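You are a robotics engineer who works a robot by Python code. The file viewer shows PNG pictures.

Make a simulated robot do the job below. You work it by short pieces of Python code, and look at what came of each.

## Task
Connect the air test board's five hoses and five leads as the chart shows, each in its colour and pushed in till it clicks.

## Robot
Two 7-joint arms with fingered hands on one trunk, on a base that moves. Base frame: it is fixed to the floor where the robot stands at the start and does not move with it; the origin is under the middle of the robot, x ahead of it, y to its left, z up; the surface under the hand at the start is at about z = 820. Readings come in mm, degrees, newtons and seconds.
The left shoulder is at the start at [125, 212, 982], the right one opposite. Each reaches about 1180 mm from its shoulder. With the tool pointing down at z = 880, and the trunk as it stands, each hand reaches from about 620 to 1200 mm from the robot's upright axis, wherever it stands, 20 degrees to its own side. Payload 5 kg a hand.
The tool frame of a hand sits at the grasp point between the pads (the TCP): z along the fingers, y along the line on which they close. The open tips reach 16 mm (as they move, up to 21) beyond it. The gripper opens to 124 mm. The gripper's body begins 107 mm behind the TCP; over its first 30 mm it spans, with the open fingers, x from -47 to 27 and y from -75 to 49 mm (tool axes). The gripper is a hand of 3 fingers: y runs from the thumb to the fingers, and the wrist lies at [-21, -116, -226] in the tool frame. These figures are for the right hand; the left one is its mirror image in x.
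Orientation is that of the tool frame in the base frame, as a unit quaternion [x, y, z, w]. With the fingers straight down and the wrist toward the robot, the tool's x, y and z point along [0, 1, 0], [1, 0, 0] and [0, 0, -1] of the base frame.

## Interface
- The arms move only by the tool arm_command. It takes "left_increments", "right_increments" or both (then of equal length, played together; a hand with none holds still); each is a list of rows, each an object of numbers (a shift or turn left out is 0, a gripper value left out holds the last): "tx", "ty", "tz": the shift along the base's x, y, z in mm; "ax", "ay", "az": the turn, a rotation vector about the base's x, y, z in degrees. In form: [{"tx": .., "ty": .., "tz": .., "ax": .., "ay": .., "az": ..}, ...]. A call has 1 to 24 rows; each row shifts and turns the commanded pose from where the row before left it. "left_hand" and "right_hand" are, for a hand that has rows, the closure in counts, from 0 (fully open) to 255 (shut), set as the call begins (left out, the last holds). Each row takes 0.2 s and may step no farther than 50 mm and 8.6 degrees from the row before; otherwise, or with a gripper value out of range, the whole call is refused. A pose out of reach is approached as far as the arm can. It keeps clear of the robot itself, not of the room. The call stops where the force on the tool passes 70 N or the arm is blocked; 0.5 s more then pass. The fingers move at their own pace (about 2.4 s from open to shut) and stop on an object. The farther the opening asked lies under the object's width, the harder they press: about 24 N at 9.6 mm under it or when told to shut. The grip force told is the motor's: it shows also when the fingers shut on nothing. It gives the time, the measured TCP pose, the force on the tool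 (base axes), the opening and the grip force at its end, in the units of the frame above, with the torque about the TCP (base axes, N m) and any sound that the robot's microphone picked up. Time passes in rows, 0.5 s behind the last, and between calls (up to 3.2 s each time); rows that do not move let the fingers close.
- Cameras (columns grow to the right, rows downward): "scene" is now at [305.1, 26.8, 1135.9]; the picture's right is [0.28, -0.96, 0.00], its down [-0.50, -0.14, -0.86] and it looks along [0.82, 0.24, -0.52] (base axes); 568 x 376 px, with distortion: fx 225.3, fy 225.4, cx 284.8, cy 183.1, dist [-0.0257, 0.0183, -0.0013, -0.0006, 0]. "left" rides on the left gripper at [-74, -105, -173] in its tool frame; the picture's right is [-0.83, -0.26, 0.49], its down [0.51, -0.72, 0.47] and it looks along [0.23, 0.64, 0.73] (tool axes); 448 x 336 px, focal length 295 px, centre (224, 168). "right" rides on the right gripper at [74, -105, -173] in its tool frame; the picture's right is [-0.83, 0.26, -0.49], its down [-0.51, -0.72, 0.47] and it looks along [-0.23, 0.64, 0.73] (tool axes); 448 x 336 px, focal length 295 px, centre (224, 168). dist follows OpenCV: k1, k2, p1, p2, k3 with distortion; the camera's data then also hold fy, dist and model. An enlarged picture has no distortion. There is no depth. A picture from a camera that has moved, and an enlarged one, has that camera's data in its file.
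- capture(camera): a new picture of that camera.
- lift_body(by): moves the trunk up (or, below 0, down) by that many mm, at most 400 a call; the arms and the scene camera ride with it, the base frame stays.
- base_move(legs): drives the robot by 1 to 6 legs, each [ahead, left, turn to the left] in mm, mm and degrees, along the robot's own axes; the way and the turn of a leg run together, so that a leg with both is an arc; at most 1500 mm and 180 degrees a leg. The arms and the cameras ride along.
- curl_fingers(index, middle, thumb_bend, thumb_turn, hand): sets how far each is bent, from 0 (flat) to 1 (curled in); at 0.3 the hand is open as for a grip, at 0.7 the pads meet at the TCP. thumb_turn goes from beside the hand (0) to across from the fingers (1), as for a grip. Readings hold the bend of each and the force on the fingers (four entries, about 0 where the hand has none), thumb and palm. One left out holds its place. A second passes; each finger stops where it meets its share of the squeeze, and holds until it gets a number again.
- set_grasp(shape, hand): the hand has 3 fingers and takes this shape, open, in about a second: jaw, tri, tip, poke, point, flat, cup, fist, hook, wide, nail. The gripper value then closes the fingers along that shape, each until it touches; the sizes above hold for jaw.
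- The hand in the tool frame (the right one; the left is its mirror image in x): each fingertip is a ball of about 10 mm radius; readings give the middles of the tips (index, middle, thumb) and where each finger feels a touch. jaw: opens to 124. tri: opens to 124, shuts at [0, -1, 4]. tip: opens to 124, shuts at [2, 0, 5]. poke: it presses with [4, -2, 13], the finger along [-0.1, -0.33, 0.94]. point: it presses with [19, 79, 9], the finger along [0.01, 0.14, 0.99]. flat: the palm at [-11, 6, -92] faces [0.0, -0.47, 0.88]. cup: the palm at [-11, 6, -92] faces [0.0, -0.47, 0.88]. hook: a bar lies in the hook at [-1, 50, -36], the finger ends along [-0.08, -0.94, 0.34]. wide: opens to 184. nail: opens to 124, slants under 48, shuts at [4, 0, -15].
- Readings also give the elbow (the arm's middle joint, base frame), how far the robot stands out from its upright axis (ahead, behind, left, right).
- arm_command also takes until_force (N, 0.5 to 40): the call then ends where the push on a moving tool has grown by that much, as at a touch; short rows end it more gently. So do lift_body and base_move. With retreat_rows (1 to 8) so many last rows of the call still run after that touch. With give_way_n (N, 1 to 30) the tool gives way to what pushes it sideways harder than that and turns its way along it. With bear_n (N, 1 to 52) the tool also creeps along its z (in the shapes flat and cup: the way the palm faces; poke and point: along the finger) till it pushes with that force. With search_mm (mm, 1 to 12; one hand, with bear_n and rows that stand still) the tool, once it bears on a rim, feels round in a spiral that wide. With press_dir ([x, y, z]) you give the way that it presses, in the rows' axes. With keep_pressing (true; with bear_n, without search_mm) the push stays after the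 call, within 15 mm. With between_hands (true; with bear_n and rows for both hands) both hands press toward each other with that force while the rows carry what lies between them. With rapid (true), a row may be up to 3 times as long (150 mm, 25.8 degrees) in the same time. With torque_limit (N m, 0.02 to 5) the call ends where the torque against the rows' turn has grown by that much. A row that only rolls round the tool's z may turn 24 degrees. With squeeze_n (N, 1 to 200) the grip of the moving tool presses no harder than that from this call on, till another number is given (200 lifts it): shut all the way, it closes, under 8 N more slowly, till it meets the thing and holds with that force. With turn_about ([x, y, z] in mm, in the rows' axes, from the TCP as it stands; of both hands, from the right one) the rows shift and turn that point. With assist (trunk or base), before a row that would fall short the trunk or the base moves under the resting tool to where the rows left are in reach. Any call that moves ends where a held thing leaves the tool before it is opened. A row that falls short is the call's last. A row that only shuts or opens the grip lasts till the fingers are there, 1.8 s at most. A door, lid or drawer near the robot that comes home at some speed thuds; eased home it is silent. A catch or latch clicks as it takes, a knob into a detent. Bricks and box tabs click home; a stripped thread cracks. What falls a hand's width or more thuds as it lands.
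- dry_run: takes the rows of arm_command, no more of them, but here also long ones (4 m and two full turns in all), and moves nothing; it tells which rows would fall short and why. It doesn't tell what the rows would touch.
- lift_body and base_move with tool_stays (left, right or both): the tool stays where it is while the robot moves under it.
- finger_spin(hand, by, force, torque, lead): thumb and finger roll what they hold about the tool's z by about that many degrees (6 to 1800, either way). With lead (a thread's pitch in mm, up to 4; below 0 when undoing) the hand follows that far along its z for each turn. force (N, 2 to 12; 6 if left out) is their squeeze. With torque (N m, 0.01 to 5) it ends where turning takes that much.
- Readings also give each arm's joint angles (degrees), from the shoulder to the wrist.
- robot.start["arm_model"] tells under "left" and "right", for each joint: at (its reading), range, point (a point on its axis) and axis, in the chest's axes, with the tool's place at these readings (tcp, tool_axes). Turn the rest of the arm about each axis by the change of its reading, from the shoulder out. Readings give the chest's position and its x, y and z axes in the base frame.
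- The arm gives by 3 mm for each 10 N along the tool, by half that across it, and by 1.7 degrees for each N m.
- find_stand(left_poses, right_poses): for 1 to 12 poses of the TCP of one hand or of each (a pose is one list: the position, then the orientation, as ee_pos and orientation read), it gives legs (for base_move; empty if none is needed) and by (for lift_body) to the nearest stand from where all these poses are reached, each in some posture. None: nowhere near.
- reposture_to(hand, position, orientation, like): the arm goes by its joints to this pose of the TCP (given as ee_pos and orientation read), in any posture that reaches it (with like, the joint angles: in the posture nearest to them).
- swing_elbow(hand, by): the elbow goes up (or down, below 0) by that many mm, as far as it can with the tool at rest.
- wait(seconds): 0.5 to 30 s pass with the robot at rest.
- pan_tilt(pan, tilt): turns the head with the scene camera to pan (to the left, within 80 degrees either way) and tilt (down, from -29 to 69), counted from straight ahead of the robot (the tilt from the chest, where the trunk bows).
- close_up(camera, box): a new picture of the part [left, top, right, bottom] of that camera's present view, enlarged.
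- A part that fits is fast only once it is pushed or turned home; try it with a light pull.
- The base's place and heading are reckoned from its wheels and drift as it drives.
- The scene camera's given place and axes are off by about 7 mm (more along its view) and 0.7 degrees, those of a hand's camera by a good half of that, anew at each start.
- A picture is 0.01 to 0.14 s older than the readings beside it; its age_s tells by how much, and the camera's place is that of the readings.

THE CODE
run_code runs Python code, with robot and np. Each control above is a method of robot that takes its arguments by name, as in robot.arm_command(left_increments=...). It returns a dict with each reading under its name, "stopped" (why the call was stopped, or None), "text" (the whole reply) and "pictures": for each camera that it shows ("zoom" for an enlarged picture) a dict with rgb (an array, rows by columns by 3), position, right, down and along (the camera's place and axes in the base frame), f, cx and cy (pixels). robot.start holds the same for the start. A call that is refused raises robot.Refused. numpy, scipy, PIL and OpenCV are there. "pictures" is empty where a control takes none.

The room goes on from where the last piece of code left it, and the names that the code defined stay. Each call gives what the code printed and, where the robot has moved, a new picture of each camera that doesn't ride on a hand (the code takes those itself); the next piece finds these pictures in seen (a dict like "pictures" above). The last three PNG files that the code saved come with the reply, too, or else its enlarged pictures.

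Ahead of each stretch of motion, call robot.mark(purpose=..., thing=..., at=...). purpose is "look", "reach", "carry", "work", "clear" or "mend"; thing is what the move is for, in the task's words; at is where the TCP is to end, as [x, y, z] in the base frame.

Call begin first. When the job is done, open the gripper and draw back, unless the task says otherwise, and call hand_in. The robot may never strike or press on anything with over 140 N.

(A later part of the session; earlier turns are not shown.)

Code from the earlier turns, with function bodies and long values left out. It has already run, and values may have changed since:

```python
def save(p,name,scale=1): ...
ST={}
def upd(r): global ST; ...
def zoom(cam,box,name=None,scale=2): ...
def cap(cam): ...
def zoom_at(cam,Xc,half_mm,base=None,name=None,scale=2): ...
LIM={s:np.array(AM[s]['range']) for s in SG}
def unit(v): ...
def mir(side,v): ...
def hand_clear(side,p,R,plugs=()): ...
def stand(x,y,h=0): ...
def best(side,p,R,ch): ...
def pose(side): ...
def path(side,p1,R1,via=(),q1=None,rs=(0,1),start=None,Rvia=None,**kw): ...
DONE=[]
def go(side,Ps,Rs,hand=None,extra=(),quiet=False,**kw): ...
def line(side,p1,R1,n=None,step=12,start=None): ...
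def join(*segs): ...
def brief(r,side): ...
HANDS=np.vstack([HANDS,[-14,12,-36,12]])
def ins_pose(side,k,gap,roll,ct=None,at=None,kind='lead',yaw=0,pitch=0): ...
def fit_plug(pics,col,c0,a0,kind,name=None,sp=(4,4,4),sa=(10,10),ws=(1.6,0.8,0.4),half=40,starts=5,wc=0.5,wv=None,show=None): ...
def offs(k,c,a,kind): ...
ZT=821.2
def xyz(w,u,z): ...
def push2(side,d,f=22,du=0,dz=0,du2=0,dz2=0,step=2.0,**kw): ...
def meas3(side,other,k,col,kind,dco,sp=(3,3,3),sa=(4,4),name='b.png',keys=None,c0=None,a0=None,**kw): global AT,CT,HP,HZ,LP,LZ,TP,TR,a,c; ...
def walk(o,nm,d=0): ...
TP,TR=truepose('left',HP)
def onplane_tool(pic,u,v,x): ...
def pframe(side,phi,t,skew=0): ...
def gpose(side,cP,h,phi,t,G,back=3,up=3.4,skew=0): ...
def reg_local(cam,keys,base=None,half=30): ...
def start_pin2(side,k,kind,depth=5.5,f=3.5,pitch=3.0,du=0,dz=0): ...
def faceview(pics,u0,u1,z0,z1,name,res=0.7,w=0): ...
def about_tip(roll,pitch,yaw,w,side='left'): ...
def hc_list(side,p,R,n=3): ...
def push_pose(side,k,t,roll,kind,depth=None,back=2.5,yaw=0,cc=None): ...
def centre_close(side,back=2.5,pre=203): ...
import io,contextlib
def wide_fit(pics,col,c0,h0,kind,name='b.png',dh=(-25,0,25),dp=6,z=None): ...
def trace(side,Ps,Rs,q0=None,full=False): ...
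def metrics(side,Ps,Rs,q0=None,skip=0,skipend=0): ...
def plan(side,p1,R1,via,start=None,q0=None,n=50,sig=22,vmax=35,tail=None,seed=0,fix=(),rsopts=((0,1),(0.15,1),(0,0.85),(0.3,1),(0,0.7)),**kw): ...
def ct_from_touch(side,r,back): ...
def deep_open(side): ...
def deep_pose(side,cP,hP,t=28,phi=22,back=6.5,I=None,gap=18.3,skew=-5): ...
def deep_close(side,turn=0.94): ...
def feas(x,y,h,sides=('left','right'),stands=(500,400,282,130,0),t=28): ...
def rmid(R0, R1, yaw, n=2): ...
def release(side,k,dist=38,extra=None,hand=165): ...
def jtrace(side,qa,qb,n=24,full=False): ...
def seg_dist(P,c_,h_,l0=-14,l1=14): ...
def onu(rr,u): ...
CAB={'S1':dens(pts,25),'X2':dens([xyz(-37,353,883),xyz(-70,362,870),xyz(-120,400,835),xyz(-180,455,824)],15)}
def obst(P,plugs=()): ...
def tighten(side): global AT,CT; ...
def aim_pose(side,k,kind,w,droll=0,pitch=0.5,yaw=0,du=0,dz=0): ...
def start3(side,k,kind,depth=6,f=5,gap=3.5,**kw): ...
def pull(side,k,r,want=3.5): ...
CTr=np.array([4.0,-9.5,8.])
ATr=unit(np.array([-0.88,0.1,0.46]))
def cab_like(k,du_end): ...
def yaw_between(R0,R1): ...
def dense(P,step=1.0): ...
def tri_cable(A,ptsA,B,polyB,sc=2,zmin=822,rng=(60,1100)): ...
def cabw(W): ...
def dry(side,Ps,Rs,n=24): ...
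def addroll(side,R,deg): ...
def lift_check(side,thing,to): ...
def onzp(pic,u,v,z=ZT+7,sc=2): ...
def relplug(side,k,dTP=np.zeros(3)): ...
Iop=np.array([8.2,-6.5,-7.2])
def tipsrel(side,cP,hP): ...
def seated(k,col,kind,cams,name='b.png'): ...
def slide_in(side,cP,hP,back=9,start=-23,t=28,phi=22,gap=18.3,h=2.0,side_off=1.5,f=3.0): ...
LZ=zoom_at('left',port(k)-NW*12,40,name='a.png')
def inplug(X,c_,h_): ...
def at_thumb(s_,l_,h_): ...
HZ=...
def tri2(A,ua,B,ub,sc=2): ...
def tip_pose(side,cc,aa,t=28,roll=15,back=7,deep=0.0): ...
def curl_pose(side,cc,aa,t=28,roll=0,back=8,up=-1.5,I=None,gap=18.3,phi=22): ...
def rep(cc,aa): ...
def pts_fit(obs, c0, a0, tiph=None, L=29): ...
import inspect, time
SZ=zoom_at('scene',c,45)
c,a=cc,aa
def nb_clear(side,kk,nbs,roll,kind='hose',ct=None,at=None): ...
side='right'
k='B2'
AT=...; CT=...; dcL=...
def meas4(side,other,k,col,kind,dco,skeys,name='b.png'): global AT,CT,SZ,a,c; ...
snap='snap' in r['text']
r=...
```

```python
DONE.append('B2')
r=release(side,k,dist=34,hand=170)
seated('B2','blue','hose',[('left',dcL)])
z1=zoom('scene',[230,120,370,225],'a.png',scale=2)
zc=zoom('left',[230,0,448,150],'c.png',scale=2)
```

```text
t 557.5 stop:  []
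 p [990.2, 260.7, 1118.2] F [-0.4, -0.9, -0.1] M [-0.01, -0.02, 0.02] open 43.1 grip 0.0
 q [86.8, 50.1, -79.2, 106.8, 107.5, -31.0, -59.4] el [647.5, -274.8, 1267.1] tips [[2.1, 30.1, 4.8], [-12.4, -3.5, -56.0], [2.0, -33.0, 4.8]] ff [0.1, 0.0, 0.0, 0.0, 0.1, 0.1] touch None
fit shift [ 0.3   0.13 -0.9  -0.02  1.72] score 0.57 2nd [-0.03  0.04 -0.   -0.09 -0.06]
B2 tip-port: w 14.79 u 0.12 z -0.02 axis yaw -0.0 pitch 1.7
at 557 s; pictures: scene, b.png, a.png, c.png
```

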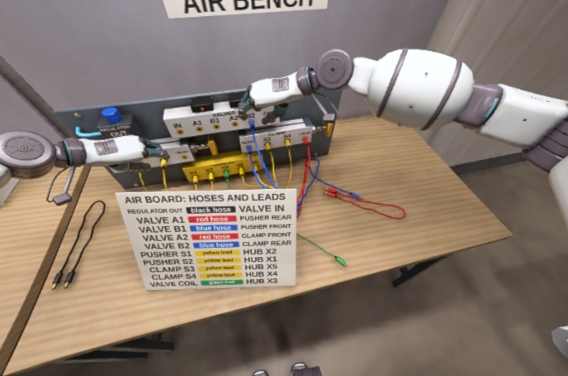

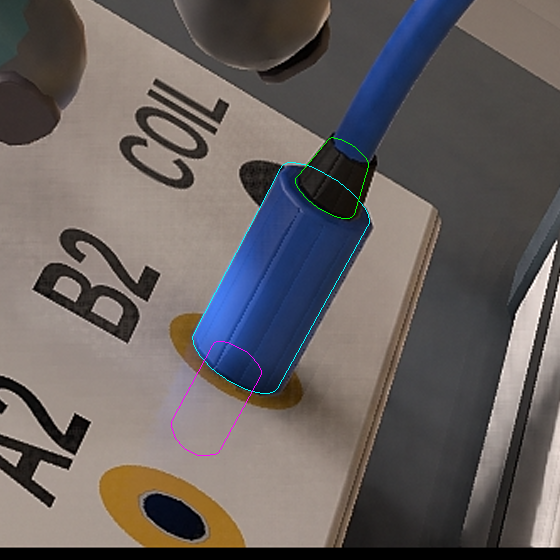

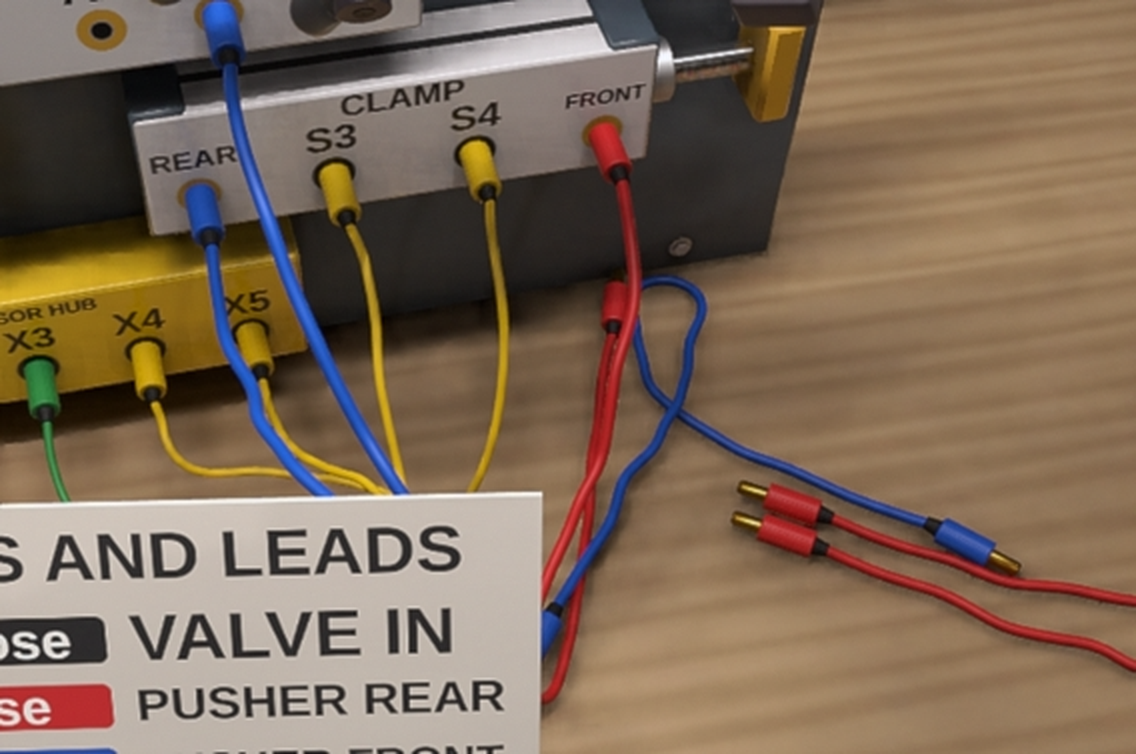

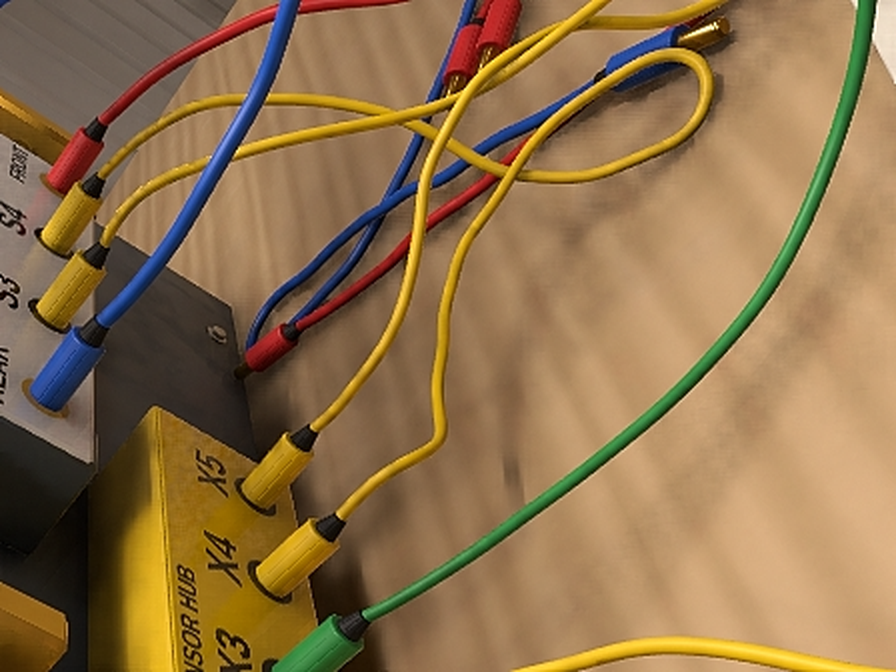

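```python
PR_=cap('right'); save(PR_,'a.png',2)
PL_=cap('left'); save(PL_,'b.png',2)
z=zoom('scene',[250,170,330,230],'c.png',scale=2)
```

```text
at 557 s; pictures: a.png, b.png, c.png
```

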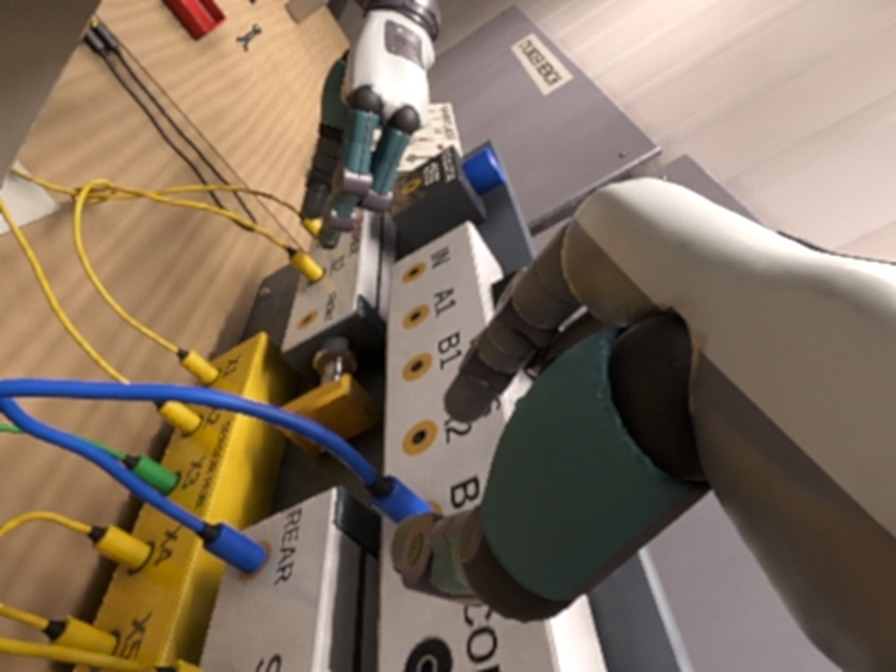

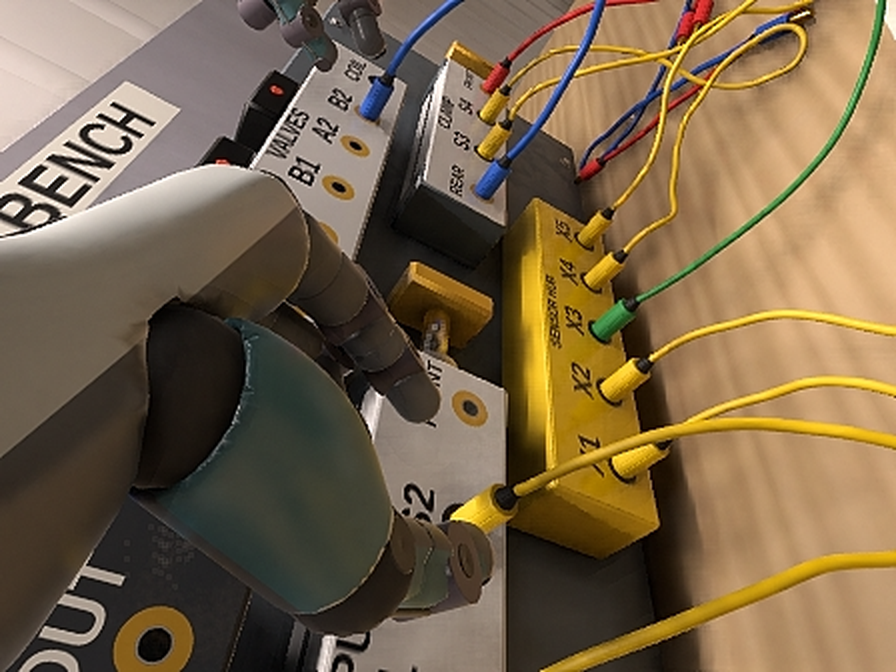

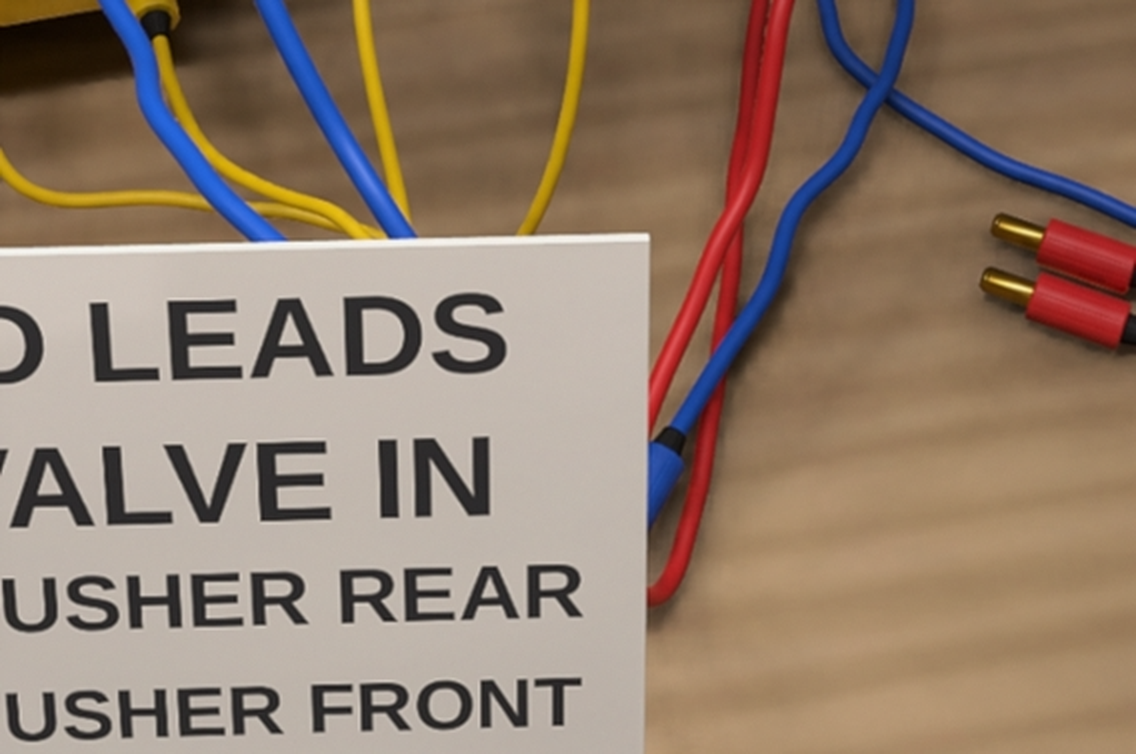

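```python
t0=time.time()
for x,y,h in [(892,10,58),(915,-8,58),(872,-78,-130),(660,25,-135),(900,-50,0),(900,-50,-45),(900,-50,45),(900,-50,90),(900,-50,135),(900,-50,-90),(1000,-150,0),(1000,-150,60),(1000,-150,-60),(680,350,0),(680,350,-60),(680,350,60)]:
    feas(x,y,h,stands=(282,130,0))
print(time.time()-t0)
print(ST['chest'] if 'chest' in ST else [k_ for k_ in ST.keys()])
```

```text
(892, 10, 58) left board (114, 7) chart (204, 16) 282:28/7 130:67/21 0:63/23
(892, 10, 58) right board (162, 16) chart (188, 7) 282:217/39 130:211/36 0:206/39
(915, -8, 58) left board (102, 7) chart (229, 16) 282:16/6 130:69/21 0:78/24
(915, -8, 58) right board (148, 16) chart (215, 7) 282:196/43 130:201/40 0:198/42
(872, -78, -130) left board (37, 14) chart (216, 16) 282:34/12 130:79/26 0:72/28
(872, -78, -130) right board (70, 14) chart (196, 16) 282:126/28 130:120/25 0:116/25
(660, 25, -135) left board (225, 14) chart (43, 16) 282:13/6 130:14/3 0:4/3
(660, 25, -135) right board (261, 14) chart (31, 16) 282:85/19 130:83/21 0:83/24
(900, -50, 0) left board (189, 10) chart (174, 16) 282:26/9 130:54/21 0:62/17
(900, -50, 0) right board (156, 7) chart (193, 16) 282:218/33 130:218/30 0:216/34
(900, -50, -45) left board (152, 16) chart (126, 14) 282:35/12 130:47/16 0:41/16
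(900, -50, -45) right board (107, 7) chart (134, 16) 282:169/33 130:176/34 0:173/39
(900, -50, 45) left board (146, 13) chart (246, 16) 282:11/3 130:59/20 0:86/24
(900, -50, 45) right board (187, 10) chart (230, 7) 282:218/40 130:216/35 0:214/36
(900, -50, 90) left board (97, 7) chart (298, 16) 282:-- 130:49/17 0:89/29
(900, -50, 90) right board (148, 16) chart (274, 7) 282:204/45 130:207/46 0:206/46
(900, -50, 135) left board (87, 5) chart (311, 0) 282:-- 130:67/15 0:104/26
(900, -50, 135) right board (81, 16) chart (311, 16) 282:137/30 130:140/34 0:140/37
(900, -50, -90) left board (82, 16) chart (156, 16) 282:55/17 130:66/25 0:63/22
(900, -50, -90) right board (85, 5) chart (141, 16) 282:131/35 130:131/30 0:129/28
(1000, -150, 0) left board (148, 16) chart (302, 16) 282:-- 130:51/17 0:91/29
(1000, -150, 0) right board (92, 13) chart (320, 16) 282:215/52 130:214/46 0:212/45
(1000, -150, 60) left board (138, 13) chart (396, 16) 282:-- 130:30/3 0:79/20
(1000, -150, 60) right board (154, 11) chart (369, 7) 282:215/52 130:212/57 0:210/54
(1000, -150, -60) left board (59, 16) chart (266, 14) 282:8/2 130:67/22 0:81/29
(1000, -150, -60) right board (42, 8) chart (256, 14) 282:138/50 130:137/47 0:134/43
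(680, 350, 0) left board (324, 13) chart (-17, 5) 282:30/8 130:17/5 0:28/9
(680, 350, 0) right board (311, 13) chart (-11, 7) 282:53/17 130:41/24 0:41/13
(680, 350, -60) left board (310, 16) chart (-20, 10) 282:37/11 130:41/12 0:96/19
(680, 350, -60) right board (240, 7) chart (-23, 9) 282:41/13 130:28/8 0:12/3
(680, 350, 60) left board (250, 7) chart (-12, 9) 282:37/12 130:37/10 0:42/10
(680, 350, 60) right board (325, 16) chart (-16, 10) 282:43/17 130:29/10 0:30/18
0.7620537281036377
['stopped', 'text', 'clock', 'left_ee_pos', 'left_orientation', 'left_force', 'left_moment', 'left_opening', 'left_grip_force', 'left_shape', 'left_bend', 'left_finger forces', 'left_fingertips', 'left_joint angles', 'left_elbow', 'right_ee_pos', 'right_orientation', 'right_force', 'right_moment', 'right_opening', 'right_grip_force', 'right_shape', 'right_bend', 'right_finger forces', 'right_fingertips', 'right_joint angles', 'right_elbow', 'trunk travel left (down, up)', 'robot x, y, heading', 'stands out', 'chest position', 'chest axes', 'head pan, tilt', 'arm_model', "right joints allow a turn about the tool's z of", 'right_touch', 'stopped in row 10 (right hand)', 'stopped in row 6 (right hand)', 'left_mean force', 'right_mean force', 'stopped in row 11 (right hand)', 'heard', 'stopped in row 15 (right hand)', 'stopped in row 8 (right hand)', 'stopped in row 4 (right hand)', 'stopped in row 9 (right hand)', 'stopped in row 5 (right hand)', "left joints allow a turn about the tool's z of", 'left_touch', 'stopped in row 11 (left hand)', 'stopped in row 4 (left hand)', 'stopped in row 10 (left hand)', 'stopped in row 13 (left hand)', 'stopped in row 6 (left hand)', 'stopped in row 7 (left hand)', 'stopped in row 5 (left hand)', 'stopped in row 12 (left hand)', 'stopped in row 8 (left hand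)', 'stopped in row 2 (right hand)', 'stopped in row 7 (right hand)', 'stopped in row 12 (right hand)']
at 557 s; pictures: none, as the robot has not moved
```

```python
CAB['CR']=cabw([(-40,203,980),(-90,198,975),(-150,180,955),(-210,160,935),(-255,150,930),(-265,150,950)])
CAB['B2']=cabw([(-40,183,1080),(-90,178,1072),(-150,165,1040),(-210,152,1000),(-265,150,950)])
CAB['CF']=cabw([(-40,3,980),(-80,3,972),(-120,10,945),(-170,35,905),(-210,60,870),(-215,55,830)])
zg=zoom_at('scene',np.array([660,25,828.]),50)
cP,hP=wide_fit([zg],'green',np.array([645,50,828.]),-135,'lead',dh=(-10,0,10),dp=10)
feas(cP[0],cP[1],hP,sides=('right',),stands=(282,))
```

```text
plug [646.97  51.02 828.26] heading -140.2 score 0.60
(np.float64(646.9718054875274), np.float64(51.016717388837165), np.float64(-140.23240985775632)) right board (261, 14) chart (12, 16) 282:68/19
at 557 s; pictures: b.png
```

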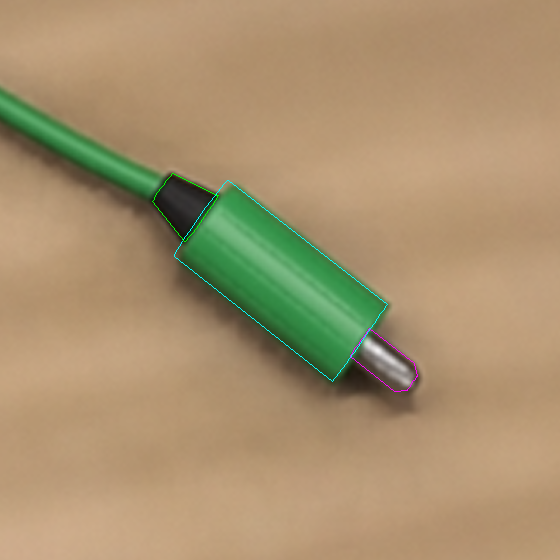

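```python
def ctat(side,t,back=9):
    # expected plug centre and axis in the tool after the tightened pinch
    at,nt=pframe(side,22,t,0); G=mir(side,[10.0,-12.0,0.5])
    return G+at*back,at
for t in (28,22,18,14,10):
    pg,Rg,ct,at=deep_pose(side,cP,hP,I=Iop,back=9,t=t)
    C=pg+mir(side,HANDS[:,:3])@Rg.T; d=obst(C)['chart']-HANDS[:,3]
    dz=[(obst(C+[0,0,h])['chart']-HANDS[:,3]).min().round() for h in (0,25,50,100,150)]
    ct2,at2=ctat(side,t)
    print(t,'chart wrist/cam',d[16].round(),d[14].round(),'up',dz,'table',hand_clear(side,pg,Rg)['table'],best(side,pg,Rg,stand(296.5,282))[:2],[ (roll,hc_list(side,*ins_pose(side,'COIL',-9,roll,ct=ct2,at=at2,kind='lead'),n=2)) for roll in (15,30,45,60)])
print(ctat(side,28))
```

```text
28 chart wrist/cam 11.0 35.0 up [np.float64(11.0), np.float64(14.0), np.float64(10.0), np.float64(-12.0), np.float64(21.0)] table (4, 12) (66, 19) [(15, [(13, -1.1), (17, 3.4)]), (30, [(17, 3.4), (13, 4.0)]), (45, [(17, 3.4), (13, 5.6)]), (60, [(13, 3.2), (17, 3.4)])]
22 chart wrist/cam 34.0 23.0 up [np.float64(23.0), np.float64(12.0), np.float64(4.0), np.float64(1.0), np.float64(39.0)] table (4, 12) (89, 16) [(15, [(13, -4.2), (17, -0.1)]), (30, [(17, -0.1), (13, 1.7)]), (45, [(17, -0.1), (13, 4.1)]), (60, [(17, -0.1), (13, 2.2)])]
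18 chart wrist/cam 49.0 20.0 up [np.float64(20.0), np.float64(12.0), np.float64(9.0), np.float64(14.0), np.float64(51.0)] table (4, 12) (103, 14) [(15, [(13, -6.2), (17, -2.3)]), (30, [(17, -2.3), (13, 0.3)]), (45, [(17, -2.3), (13, 3.1)]), (60, [(17, -2.3), (13, 1.6)])]
14 chart wrist/cam 66.0 22.0 up [np.float64(22.0), np.float64(18.0), np.float64(18.0), np.float64(28.0), np.float64(64.0)] table (4, 12) (119, 13) [(15, [(13, -8.2), (17, -4.5)]), (30, [(17, -4.5), (13, -1.1)]), (45, [(17, -4.5), (13, 2.3)]), (60, [(17, -4.5), (13, 1.2)])]
10 chart wrist/cam 82.0 28.0 up [np.float64(28.0), np.float64(28.0), np.float64(30.0), np.float64(42.0), np.float64(77.0)] table (4, 12) (135, 11) [(15, [(13, -10.0), (17, -6.6)]), (30, [(17, -6.6), (13, -2.3)]), (45, [(17, -6.6), (13, 1.5)]), (60, [(17, -6.6), (13, 0.9)])]
(array([  2.05, -10.42,   4.42]), array([-0.88,  0.18,  0.44]))
at 557 s; pictures: none, as the robot has not moved
```

```python
tG=25
pg,Rg,ct,at=deep_pose(side,cP,hP+3,I=Iop,back=9,t=tG)
for off in ([0,0,0],[0,0,18],[0,-15,20],[0,-30,22],[10,-60,25],[0,-100,40]):
    C=pg+off+mir(side,HANDS[:,:3])@Rg.T; d=obst(C)['chart']-HANDS[:,3]; print(off,d[16].round(),d[14].round(),d[15].round())
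pA=pg+[0,-28,22]
s=plan(side,pA,Rg,[xyz(-85,30,1105),[900,-110,1030],[740,-110,900]],n=120,vmax=45,rsopts=((0,1),(0.15,1),(0.15,0.9),(0.25,0.95),(0.1,0.8)))
print(metrics(side,*s))
```

```text
[0, 0, 0] 20.0 21.0 36.0
[0, 0, 18] 23.0 13.0 31.0
[0, -15, 20] 37.0 20.0 45.0
[0, -30, 22] 51.0 31.0 60.0
[10, -60, 25] 77.0 60.0 90.0
[0, -100, 40] 119.0 93.0 128.0
rs (0, 1) via [array([ -85.,   30., 1105.]), array([-157., -187., 1030.]), array([-316., -173.,  900.])]
n 21 {'table': (26, 12, 'r21'), 'board': (32, 13, 'r0'), 'chart': (29, 14, 'r21'), 'plugs': (50, 11, 'r0'), 'margin': (8, 6, 'r21'), 'self': (49, 0, 'r0')} dq 13 q [  69.   58.  -92.  128.   54. -107.  113.]
{'defc': 0.0, 'cl': 28.861771996233983, 'clend': 28.861771996233983, 'm': 8.016016775336794, 'mend': 8.016016775336794, 'dq': 13.515642079737997, 'q': array([  69.31,   57.96,  -91.57,  128.36,   53.74, -106.98,  112.95]), 'err': np.float64(0.8098468525459847), 'n': 21}
at 557 s; pictures: none, as the robot has not moved
```

```python
s_all=join(s,line(side,pg+[0,0,17],Rg,1,start=(pA,Rg)),line(side,pg,Rg,1,start=(pg+[0,0,17],Rg)))
r=dry(side,*s_all); print(LIM['right'])
print(best(side,pg,Rg,stand(296.5,282)))
```

```text
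every row is in reach
right fingertips at the last pose, as now bent (base frame): [[677.0, 13.0, 812.0], [681.0, 30.0, 882.0], [641.0, 60.0, 834.0]]
[[ -66.  170.]
 [ -23.  147.]
 [-147.  147.]
 [   2.  144.]
 [-164.  164.]
 [-115.  115.]
 [-172.  172.]]
(76, 17, array([  96.,   48., -125.,  127.,   63.,  -91.,  126.]), array([ 660., -268., 1285.]))
at 557 s; pictures: scene
```

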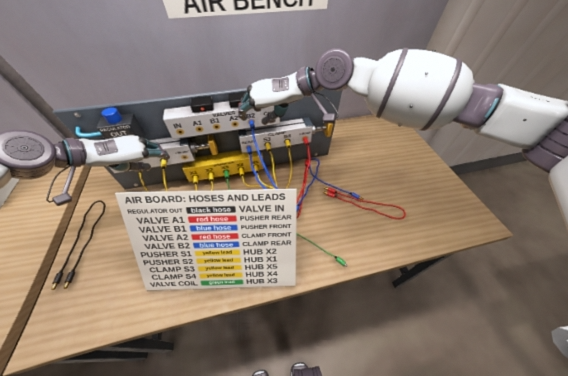

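```python
THING='green lead'; k='COIL'
robot.mark(purpose='reach',thing='green lead: free plug',at=list(pg.round()))
deep_open(side)
r=go(side,*s)
P=cap(side)
cP,hP=wide_fit([zoom_at(side,cP,45,P)],'green',cP,hP,'lead',dh=(0,),dp=3)
save(P,'a.png',2); z=zoom('scene',[260,170,380,290],'c.png',scale=2)
```

```text
558.8 [0.76, 0.93, 0.56, 0.94] [[7.8, -5.9, -6.7], [-12.4, -3.5, -56.0], [14.2, -44.9, 4.7]]
t 563.4 stop:  []
 p [660.8, 5.4, 848.6] F [1.3, -1.5, 0.5] M [-0.01, -0.02, 0.01] open 25.6 grip 0.0
 q [68.9, 58.0, -91.5, 128.4, 53.4, -106.9, 113.0] el [554.8, -317.5, 1196.7] tips [[8.0, -6.9, -7.0], [-12.4, -3.5, -56.0], [14.2, -44.9, 4.7]] ff [0.0, 0.1, 0.0, 0.1, 0.0, 0.0] touch None
plug [646.13  50.86 828.22] heading -140.4 score 0.35
at 563 s; pictures: scene, b.png, a.png, c.png
```

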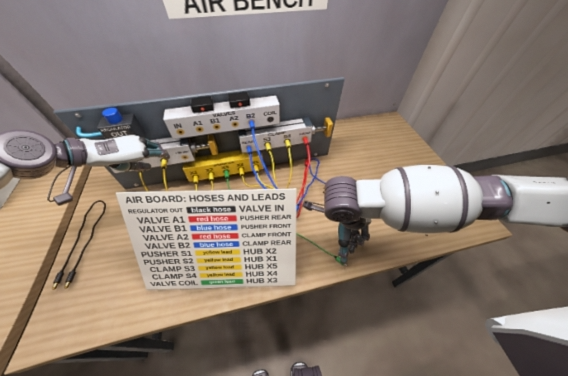

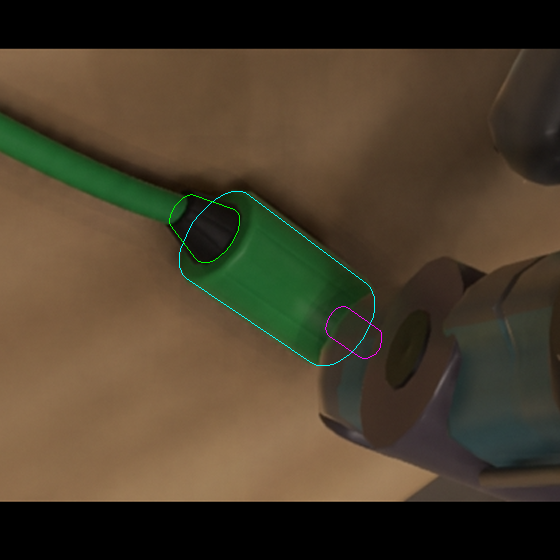

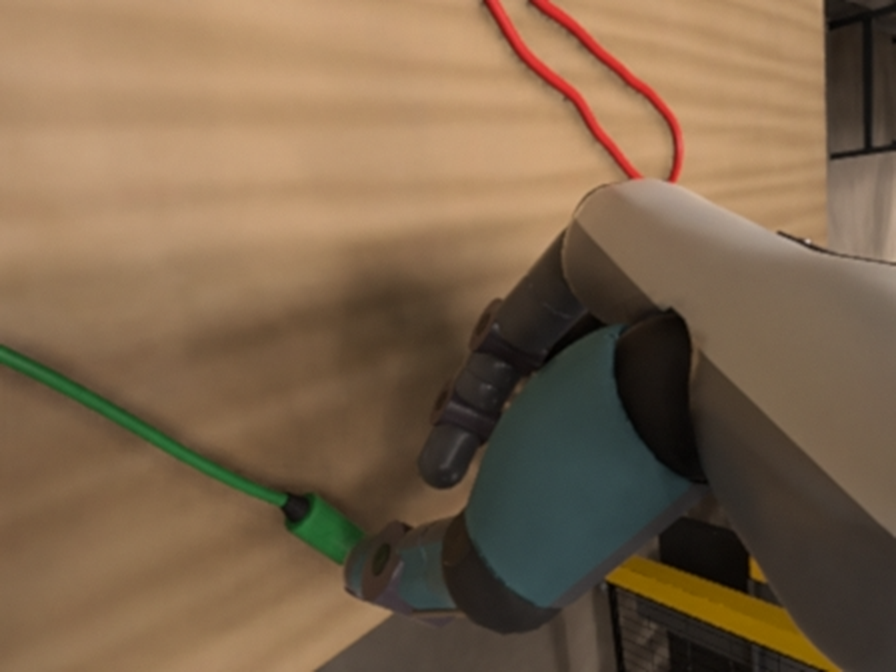

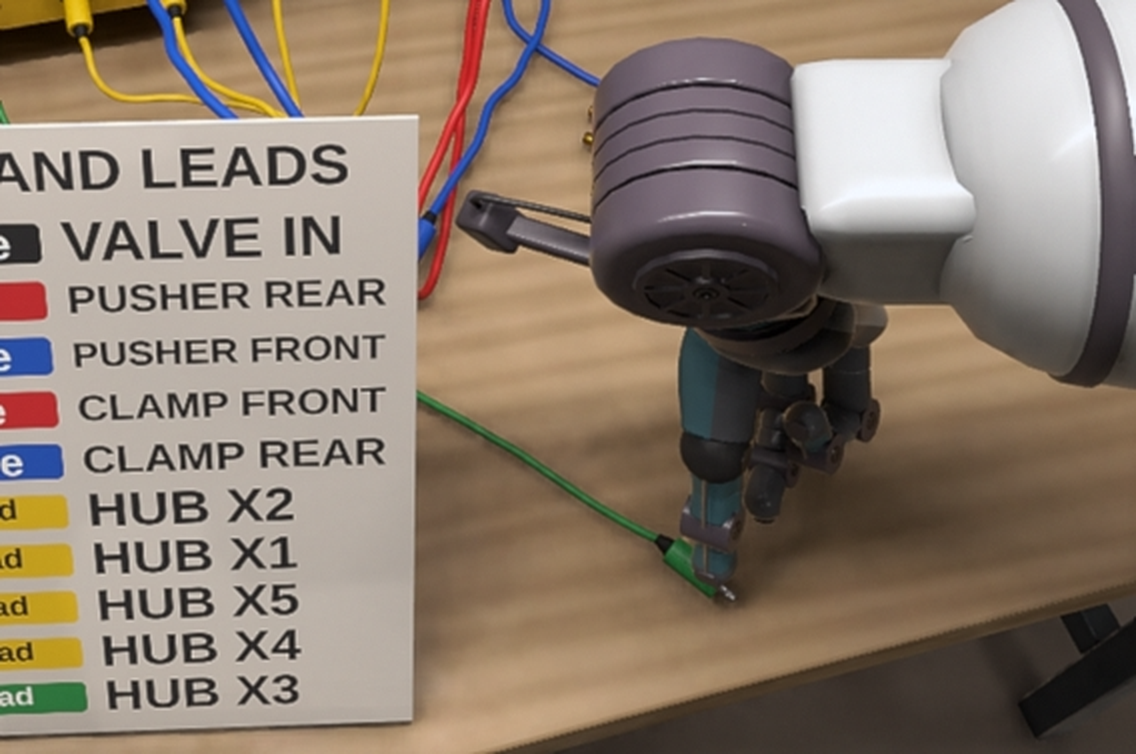

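```python
B_=onzp(z,412,722,ZT+2); T_=onzp(z,418,116,1085); print(B_,T_)
pg,Rg,ct,at=deep_pose(side,cP,hP+3,back=8.5,t=tG)
def dseg(X,A,B):
    t=np.clip((X-A)@(B-A)/((B-A)@(B-A)),0,1); return X-(A+t*(B-A))
for off in ([0,0,0],[0,0,10],[0,-8,17],[0,-28,22]):
    for nm,v in (('cam',[74,-105,-173]),('camc',[76,-111,-180]),('wrist',[-21,-116,-226])):
        X=pg+off+Rg@np.array(v,float); d=dseg(X,B_,T_); print(off,nm,X.round(),d.round(),np.linalg.norm(d).round())
print(pg-pose(side)[0])
```

```text
[597.82 199.3  823.2 ] [ 748.49  182.23 1085.  ]
[0, 0, 0] cam [738. 166. 976.] [ 39. -22. -24.] 50.0
[0, 0, 0] camc [740. 172. 983.] [ 37. -15. -22.] 46.0
[0, 0, 0] wrist [ 702.  113. 1065.] [-28. -72.  11.] 78.0
[0, 0, 10] cam [738. 166. 986.] [ 34. -21. -21.] 46.0
[0, 0, 10] camc [740. 172. 993.] [ 33. -15. -20.] 41.0
[0, 0, 10] wrist [ 702.  113. 1075.] [-32. -71.  14.] 79.0
[0, -8, 17] cam [738. 158. 993.] [ 31. -29. -20.] 47.0
[0, -8, 17] camc [ 740.  164. 1000.] [ 29. -22. -18.] 41.0
[0, -8, 17] wrist [ 702.  105. 1082.] [-35. -79.  15.] 88.0
[0, -28, 22] cam [738. 138. 998.] [ 28. -48. -20.] 59.0
[0, -28, 22] camc [ 740.  144. 1005.] [ 27. -42. -18.] 53.0
[0, -28, 22] wrist [ 702.   85. 1087.] [-38. -98.  15.] 107.0
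[ -0.7   27.02 -22.24]
at 563 s; pictures: none, as the robot has not moved
```

```python
a1=pg+[0,-10,19]; a2=pg+[0,0,14]; a3=pg+[0,0,4]
s=join(line(side,a1,Rg,3),line(side,a2,Rg,2,start=(a1,Rg)),line(side,a3,Rg,3,start=(a2,Rg)),line(side,pg-[0,0,5],Rg,7,start=(a3,Rg)))
r=go(side,*s,until_force=3)
print(tipsrel(side,cP,hP),(pose(side)[0]-pg).round(1))
save(zoom_at(side,cP,45),'a.png',1)
```

```text
t 566.9 stop: stopped in row 14 (right hand): the force on the tool changed by as much as was asked; the commanded pose now lies on the row's line, as far along as the tool g []
 p [660.9, 34.1, 826.4] F [2.2, 1.6, 5.7] M [0.09, -0.01, -0.03] open 25.9 grip 2.4
 q [66.9, 53.9, -91.6, 126.0, 52.6, -107.2, 114.8] el [572.7, -299.8, 1173.8] tips [[7.6, -7.1, -5.9], [-12.4, -3.5, -56.0], [14.2, -44.9, 4.7]] ff [5.1, 0.0, 0.1, 0.1, 0.0, 0.0] touch [[15.4, -0.3, 1.0], None, None]
[array([-10.3,  16.5,   9.4]), array([-12.4, -23.2,  10.8])] [0.8 1.7 0. ]
at 567 s; pictures: scene, a.png
```

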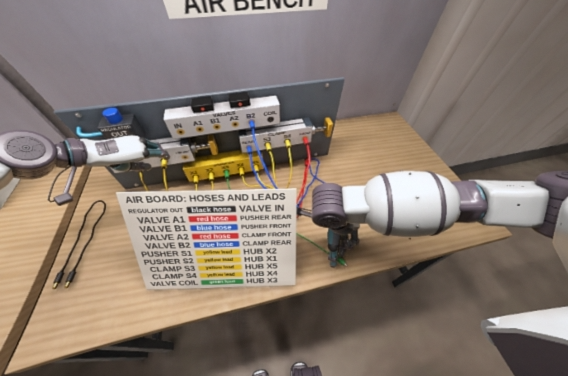

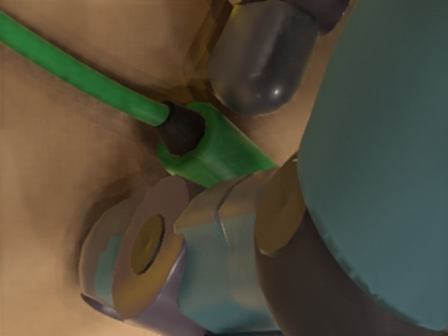

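```python
r=deep_close(side)
print(tipsrel(side,cP,hP))
pi_,Ri=ins_pose(side,k,12,22,ct=CTr,at=unit(ATr),kind='lead')
if r['right_opening']>10:
    robot.mark(purpose='carry',thing='green lead to VALVE COIL',at=list(pi_.round()))
    r=upd(robot.arm_command(right_increments=[dict(tz=5),dict(tz=7,ty=-3,tx=3),dict(tz=9,ty=-10,tx=10),dict(tz=9,ty=-16,tx=16)])); brief(r,side)
    AT=at.copy()
    if r.get('right_touch') and r['right_opening']>10:
        CT,AT=ct_from_touch(side,r,8); print(CT,AT)
p,R=pose(side); save(zoom_at(side,p+R@CT,45),'a.png',1)
```

```text
t 568.0 stop:  []
 p [659.1, 33.6, 827.9] F [-4.2, 1.0, 9.9] M [0.18, -0.06, 0.01] open 14.1 grip 20.8
 q [66.9, 54.0, -91.6, 126.2, 52.7, -107.2, 114.7] el [572.7, -299.8, 1173.8] tips [[10.0, -4.2, -5.7], [-12.4, -3.5, -56.0], [6.0, -28.9, 7.7]] ff [23.1, 0.0, 0.0, 0.0, 19.1, 0.0] touch [[10.7, -6.7, -0.5], None, [8.0, -22.0, 4.4]]
[0.75, 0.93, 0.7, 0.98] [8.73 7.79]
[array([-10.6,  18.1,   8.7]), array([-1.6, -8.8,  7.8])]
t 569.3 stop:  []
 p [690.1, 3.3, 856.2] F [0.6, -0.3, -0.7] M [0.02, 0.0, 0.01] open 13.1 grip 14.8
 q [69.4, 57.1, -89.0, 125.3, 55.1, -107.4, 109.6] el [562.7, -313.0, 1197.6] tips [[11.7, 0.4, -4.8], [-12.4, -3.5, -56.0], [7.0, -25.8, 6.0]] ff [15.6, 0.0, 0.0, 0.0, 15.6, 0.1] touch [[10.8, -6.0, -1.1], None, [8.8, -18.6, 4.4]]
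[ 2.68 -9.89  4.4 ] [-0.89  0.3   0.34]
at 569 s; pictures: scene, a.png
```

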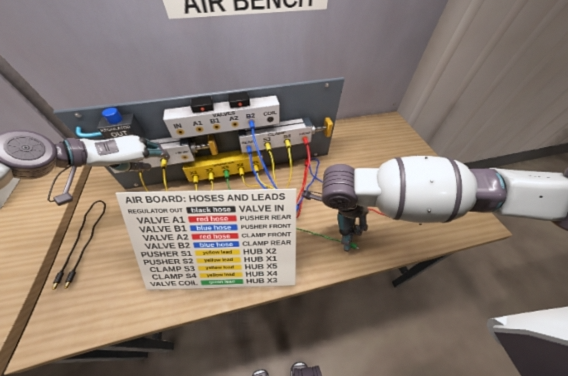

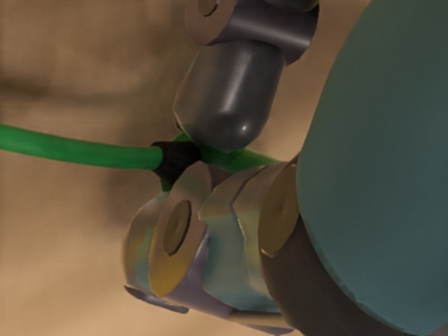

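```python
p,R=pose(side); c0=p+R@CT
HZ=zoom_at(side,c0,45); SZ=zoom_at('scene',c0,45)
c,a=fit_plug([HZ,SZ],'green',c0,R@AT,'lead','b.png',sp=(3,3,3),sa=(10,10))
print('CT',R.T@(c-p),'AT',R.T@a,'heading',np.degrees(np.arctan2(a[1],a[0])),'pitch',np.degrees(np.arcsin(a[2])))
```

```text
fit shift [ 3.22 -1.71  0.03 -1.46 -1.96] score 0.17 2nd [ 0.05  0.01 -0.09  0.1   0.3 ]
CT [ -0.42 -10.45   6.23] AT [-0.88  0.29  0.38] heading -124.9496241407924 pitch -2.7471125641986482
at 569 s; pictures: b.png
```

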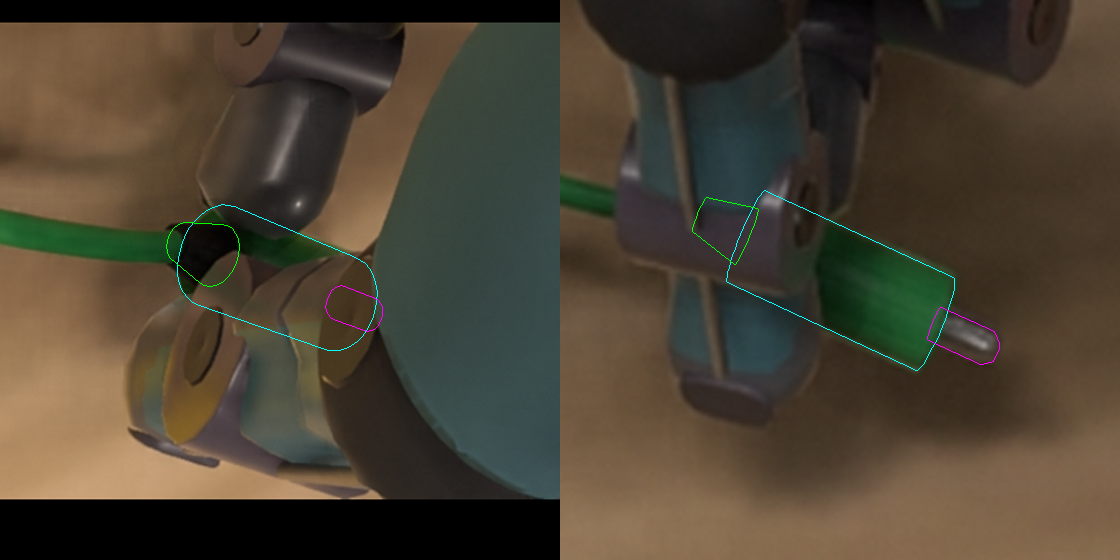

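```python
CT,AT=R.T@(c-p),R.T@a; CT=CT+np.array([1,0,-0.5])
for roll in (15,25,35,45,55):
    pp,RR=ins_pose(side,k,-9,roll,kind='lead'); print(roll,hc_list(side,pp,RR),hand_clear(side,pp,RR,DONE),best(side,pp,RR,stand(296.5,282))[:2])
pi_,Ri=ins_pose(side,k,13,35,kind='lead')
del CAB['X3']
s=plan(side,pi_,Ri,[[770,-30,900],[870,10,990],xyz(-80,60,1085)],n=100,vmax=45,rsopts=((0,1),(0,0.9),(0,0.8),(0.1,0.9),(0,0.7)))
print(metrics(side,*s))
X3b=xyz(-40,298,880); print([int(np.linalg.norm(x-X3b)) for x in s[0]])
```

```text
15 [(13, -2.7), (17, 0.7), (12, 5.7)] {'table': (274, 11), 'board': (-3, 13), 'chart': (155, 14), 'plugs': (34, 12), 'cable': (57, 12)} (182, 38)
25 [(17, 0.7), (13, 1.2), (12, 6.8)] {'table': (268, 11), 'board': (1, 17), 'chart': (155, 14), 'plugs': (43, 12), 'cable': (66, 12)} (170, 40)
35 [(17, 0.7), (13, 3.2), (12, 8.6)] {'table': (261, 11), 'board': (1, 17), 'chart': (154, 14), 'plugs': (52, 12), 'cable': (74, 12)} (163, 42)
45 [(17, 0.7), (13, 3.3), (12, 9.8)] {'table': (255, 11), 'board': (1, 17), 'chart': (154, 14), 'plugs': (60, 12), 'cable': (82, 12)} (157, 44)
55 [(17, 0.7), (13, 1.3), (12, 9.9)] {'table': (239, 16), 'board': (1, 17), 'chart': (154, 14), 'plugs': (68, 12), 'cable': (89, 12)} (147, 47)
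rs (0, 1) via [array([-278.,  -73.,  810.]), array([-156.,  -75.,  965.]), array([-135.,   94., 1046.])]
n 19 {'table': (24, 12, 'r2'), 'board': (16, 13, 'r19'), 'chart': (41, 14, 'r4'), 'plugs': (49, 12, 'r18'), 'cable': (51, 12, 'r10'), 'margin': (7, 6, 'r0')} dq 13 q [ 113.   52. -124.  105.   43.   20.   35.]
{'defc': 0.0, 'cl': 16.07750443947496, 'clend': 16.07750443947496, 'm': 7.599999999999994, 'mend': 22.976267927098107, 'dq': 13.435678837769544, 'q': array([ 112.83,   52.13, -124.02,  105.06,   42.66,   19.6 ,   34.9 ]), 'err': np.float64(1.7405904667873269), 'n': 19}
[474, 469, 458, 447, 435, 422, 410, 397, 384, 371, 357, 343, 328, 313, 299, 286, 277, 271, 271, 273]
at 569 s; pictures: none, as the robot has not moved
```

```python
pi_,Ri=ins_pose(side,k,13,33,kind='lead')
for via in ([[790,-50,900],[880,-10,1010],xyz(-85,70,1085)],[[800,-60,880],[890,-20,1020],xyz(-75,60,1090)]):
    for rs in ((0,0.9),(0,0.75),(0,1)):
        s=path(side,pi_,Ri,via=[np.array(v,float) for v in via],vmax=45,rs=rs); m=metrics(side,*s); print(rs,{k_:(round(v,1) if np.isscalar(v) else v.round()) for k_,v in m.items()})
        trace(side,*s)
```

```text
(0, 0.9) {'defc': 0.0, 'cl': 15.9, 'clend': 15.9, 'm': 7.6, 'mend': 34.8, 'dq': 38.4, 'q': array([ 76.,  56., -75., 106., 129., -21., -66.]), 'err': np.float64(1.7), 'n': 20}
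n 20 {'table': (34, 12, 'r0'), 'board': (16, 13, 'r20'), 'chart': (44, 16, 'r0'), 'plugs': (50, 12, 'r20'), 'margin': (7, 6, 'r0'), 'self': (56, 0, 'r18')} dq 38 q [ 76.  56. -75. 106. 129. -21. -66.]
(0, 0.75) {'defc': 0.0, 'cl': 15.9, 'clend': 15.9, 'm': 7.6, 'mend': 26.8, 'dq': 55.9, 'q': array([ 81.,  56., -81., 106., 137., -18., -72.]), 'err': np.float64(1.7), 'n': 22}
n 22 {'table': (34, 12, 'r0'), 'board': (16, 13, 'r22'), 'chart': (43, 14, 'r2'), 'plugs': (50, 12, 'r22'), 'margin': (7, 6, 'r0'), 'self': (54, 0, 'r19')} dq 55 q [ 81.  56. -81. 106. 137. -18. -72.]
(0, 1) {'defc': -2.4, 'cl': 15.9, 'clend': 15.9, 'm': 7.6, 'mend': 38.5, 'dq': 42.1, 'q': array([ 72.,  55., -69., 106., 123., -23., -61.]), 'err': np.float64(3.9), 'n': 19}
n 19 {'table': (34, 12, 'r0'), 'board': (16, 13, 'r19'), 'chart': (44, 16, 'r0'), 'plugs': (50, 12, 'r19'), 'margin': (7, 6, 'r0'), 'self': (55, 0, 'r19')} dq 42 q [ 72.  55. -69. 106. 123. -23. -61.]
(0, 0.9) {'defc': 0.0, 'cl': 15.9, 'clend': 15.9, 'm': 7.6, 'mend': 35.6, 'dq': 36.1, 'q': array([ 76.,  56., -74., 106., 128., -21., -65.]), 'err': np.float64(1.7), 'n': 21}
n 21 {'table': (34, 12, 'r0'), 'board': (16, 13, 'r21'), 'chart': (44, 16, 'r0'), 'plugs': (50, 12, 'r21'), 'margin': (7, 6, 'r0'), 'self': (55, 0, 'r19')} dq 36 q [ 76.  56. -74. 106. 128. -21. -65.]
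(0, 0.75) {'defc': 0.0, 'cl': 15.9, 'clend': 15.9, 'm': 7.6, 'mend': 29.9, 'dq': 44.8, 'q': array([ 80.,  56., -79., 106., 134., -19., -69.]), 'err': np.float64(1.7), 'n': 22}
n 22 {'table': (34, 12, 'r0'), 'board': (16, 13, 'r22'), 'chart': (44, 16, 'r0'), 'plugs': (50, 12, 'r22'), 'margin': (7, 6, 'r0'), 'self': (52, 0, 'r19')} dq 44 q [ 80.  56. -79. 106. 134. -19. -69.]
(0, 1) {'defc': -3.2, 'cl': 15.9, 'clend': 15.9, 'm': 7.6, 'mend': 37.7, 'dq': 39.1, 'q': array([ 74.,  55., -72., 106., 126., -22., -63.]), 'err': np.float64(1.7), 'n': 19}
n 19 {'table': (34, 12, 'r0'), 'board': (16, 13, 'r19'), 'chart': (44, 16, 'r0'), 'plugs': (50, 12, 'r19'), 'margin': (7, 6, 'r0'), 'self': (56, 0, 'r19')} dq 39 q [ 74.  55. -72. 106. 126. -22. -63.]
at 569 s; pictures: none, as the robot has not moved
```

```python
for roll in (12,20):
    pi_,Ri=ins_pose(side,k,15,roll,kind='lead')
    for rs in ((0,0.9),(0,1)):
        s=path(side,pi_,Ri,via=[np.array(v,float) for v in [[790,-50,890],[880,-15,1000],xyz(-85,70,1085)]],vmax=45,rs=rs); m=metrics(side,*s); print(roll,rs,round(m['defc']),round(m['dq']),m['q'].round())
        trace(side,*s)
```

```text
12 (0, 0.9) 0 17 [ 93.  53. -88. 109.  90. -28. -29.]
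n 20 {'table': (34, 12, 'r0'), 'board': (14, 13, 'r20'), 'chart': (44, 16, 'r0'), 'plugs': (32, 12, 'r20'), 'cable': (50, 12, 'r20'), 'margin': (7, 6, 'r0'), 'self': (56, 0, 'r19')} dq 16 q [ 93.  53. -88. 109.  90. -28. -29.]
12 (0, 1) -2 14 [ 91.  53. -87. 109.  89. -29. -29.]
n 19 {'table': (34, 12, 'r0'), 'board': (14, 13, 'r19'), 'chart': (44, 16, 'r0'), 'plugs': (32, 12, 'r19'), 'cable': (50, 12, 'r19'), 'margin': (7, 6, 'r0'), 'self': (56, 0, 'r19')} dq 14 q [ 91.  53. -87. 109.  89. -29. -29.]
20 (0, 0.9) 0 22 [ 90.  55. -88. 108. 104. -22. -41.]
n 20 {'table': (34, 12, 'r0'), 'board': (16, 13, 'r20'), 'chart': (44, 16, 'r0'), 'plugs': (39, 12, 'r20'), 'cable': (58, 12, 'r20'), 'margin': (7, 6, 'r0'), 'self': (58, 0, 'r18')} dq 22 q [ 90.  55. -88. 108. 104. -22. -41.]
20 (0, 1) -2 20 [ 89.  55. -86. 108. 103. -23. -41.]
n 19 {'table': (34, 12, 'r0'), 'board': (16, 13, 'r19'), 'chart': (44, 16, 'r0'), 'plugs': (39, 12, 'r19'), 'cable': (58, 12, 'r19'), 'margin': (7, 6, 'r0'), 'self': (58, 0, 'r19')} dq 19 q [ 89.  55. -86. 108. 103. -23. -41.]
at 569 s; pictures: none, as the robot has not moved
```

```python
pi_,Ri=ins_pose(side,k,16,16,kind='lead')
s=path(side,pi_,Ri,via=[np.array(v,float) for v in [[790,-50,890],[880,-15,1000],xyz(-85,70,1085)]],vmax=45,rs=(0,0.95)); m=metrics(side,*s); print(m)
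assert m['cl']>10
robot.mark(purpose='carry',thing='green lead to VALVE COIL',at=list(pi_.round()))
r=go(side,*s)
dcL=reg_local('left',['COIL','A2','B1','PF'])
if r['right_opening']>10: meas4(side,'left',k,'green','lead',dcL,['B1','A1','IN','PF','A2'])
```

```text
{'defc': 0.0, 'cl': 16.10676297860599, 'clend': 16.10676297860599, 'm': 7.599999999999994, 'mend': 34.919279401168055, 'dq': 16.74270754958669, 'q': array([ 91.18,  54.32, -87.83, 109.08,  95.73, -25.12, -33.97]), 'err': np.float64(1.7405904667873269), 'n': 20}
t 573.8 stop:  []
 p [988.3, 219.5, 1091.9] F [0.9, 0.5, 1.0] M [-0.02, -0.01, -0.04] open 13.0 grip 15.1
 q [92.1, 54.3, -88.8, 109.5, 94.8, -24.7, -32.6] el [624.0, -297.5, 1298.4] tips [[11.7, 0.4, -4.8], [-12.4, -3.5, -56.0], [7.0, -25.8, 6.0]] ff [15.2, 0.0, 0.0, 0.0, 15.1, 0.0] touch [[11.7, -6.0, -1.4], None, [8.5, -19.4, 5.3]]
reg left ['B1', 'A2', 'B1', 'A2', 'PF'] [ 0.74  0.49 -0.15 -0.03  0.06  0.  ] rms 0.22
tip-port: w -16.59 u 4.08 z 1.10 axis yaw -0.9 pitch 4.8
fit shift [ 0.2  -0.69  0.79  0.3  -2.35] score 0.22 2nd [-0.03 -0.02  0.   -0.21 -0.01]
tip-port: w -16.40 u 3.51 z 0.97 axis yaw -0.6 pitch 2.5
CT [-0.3  -9.14  7.28] AT [-0.89  0.3   0.34]
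at 574 s; pictures: scene, b.png
```

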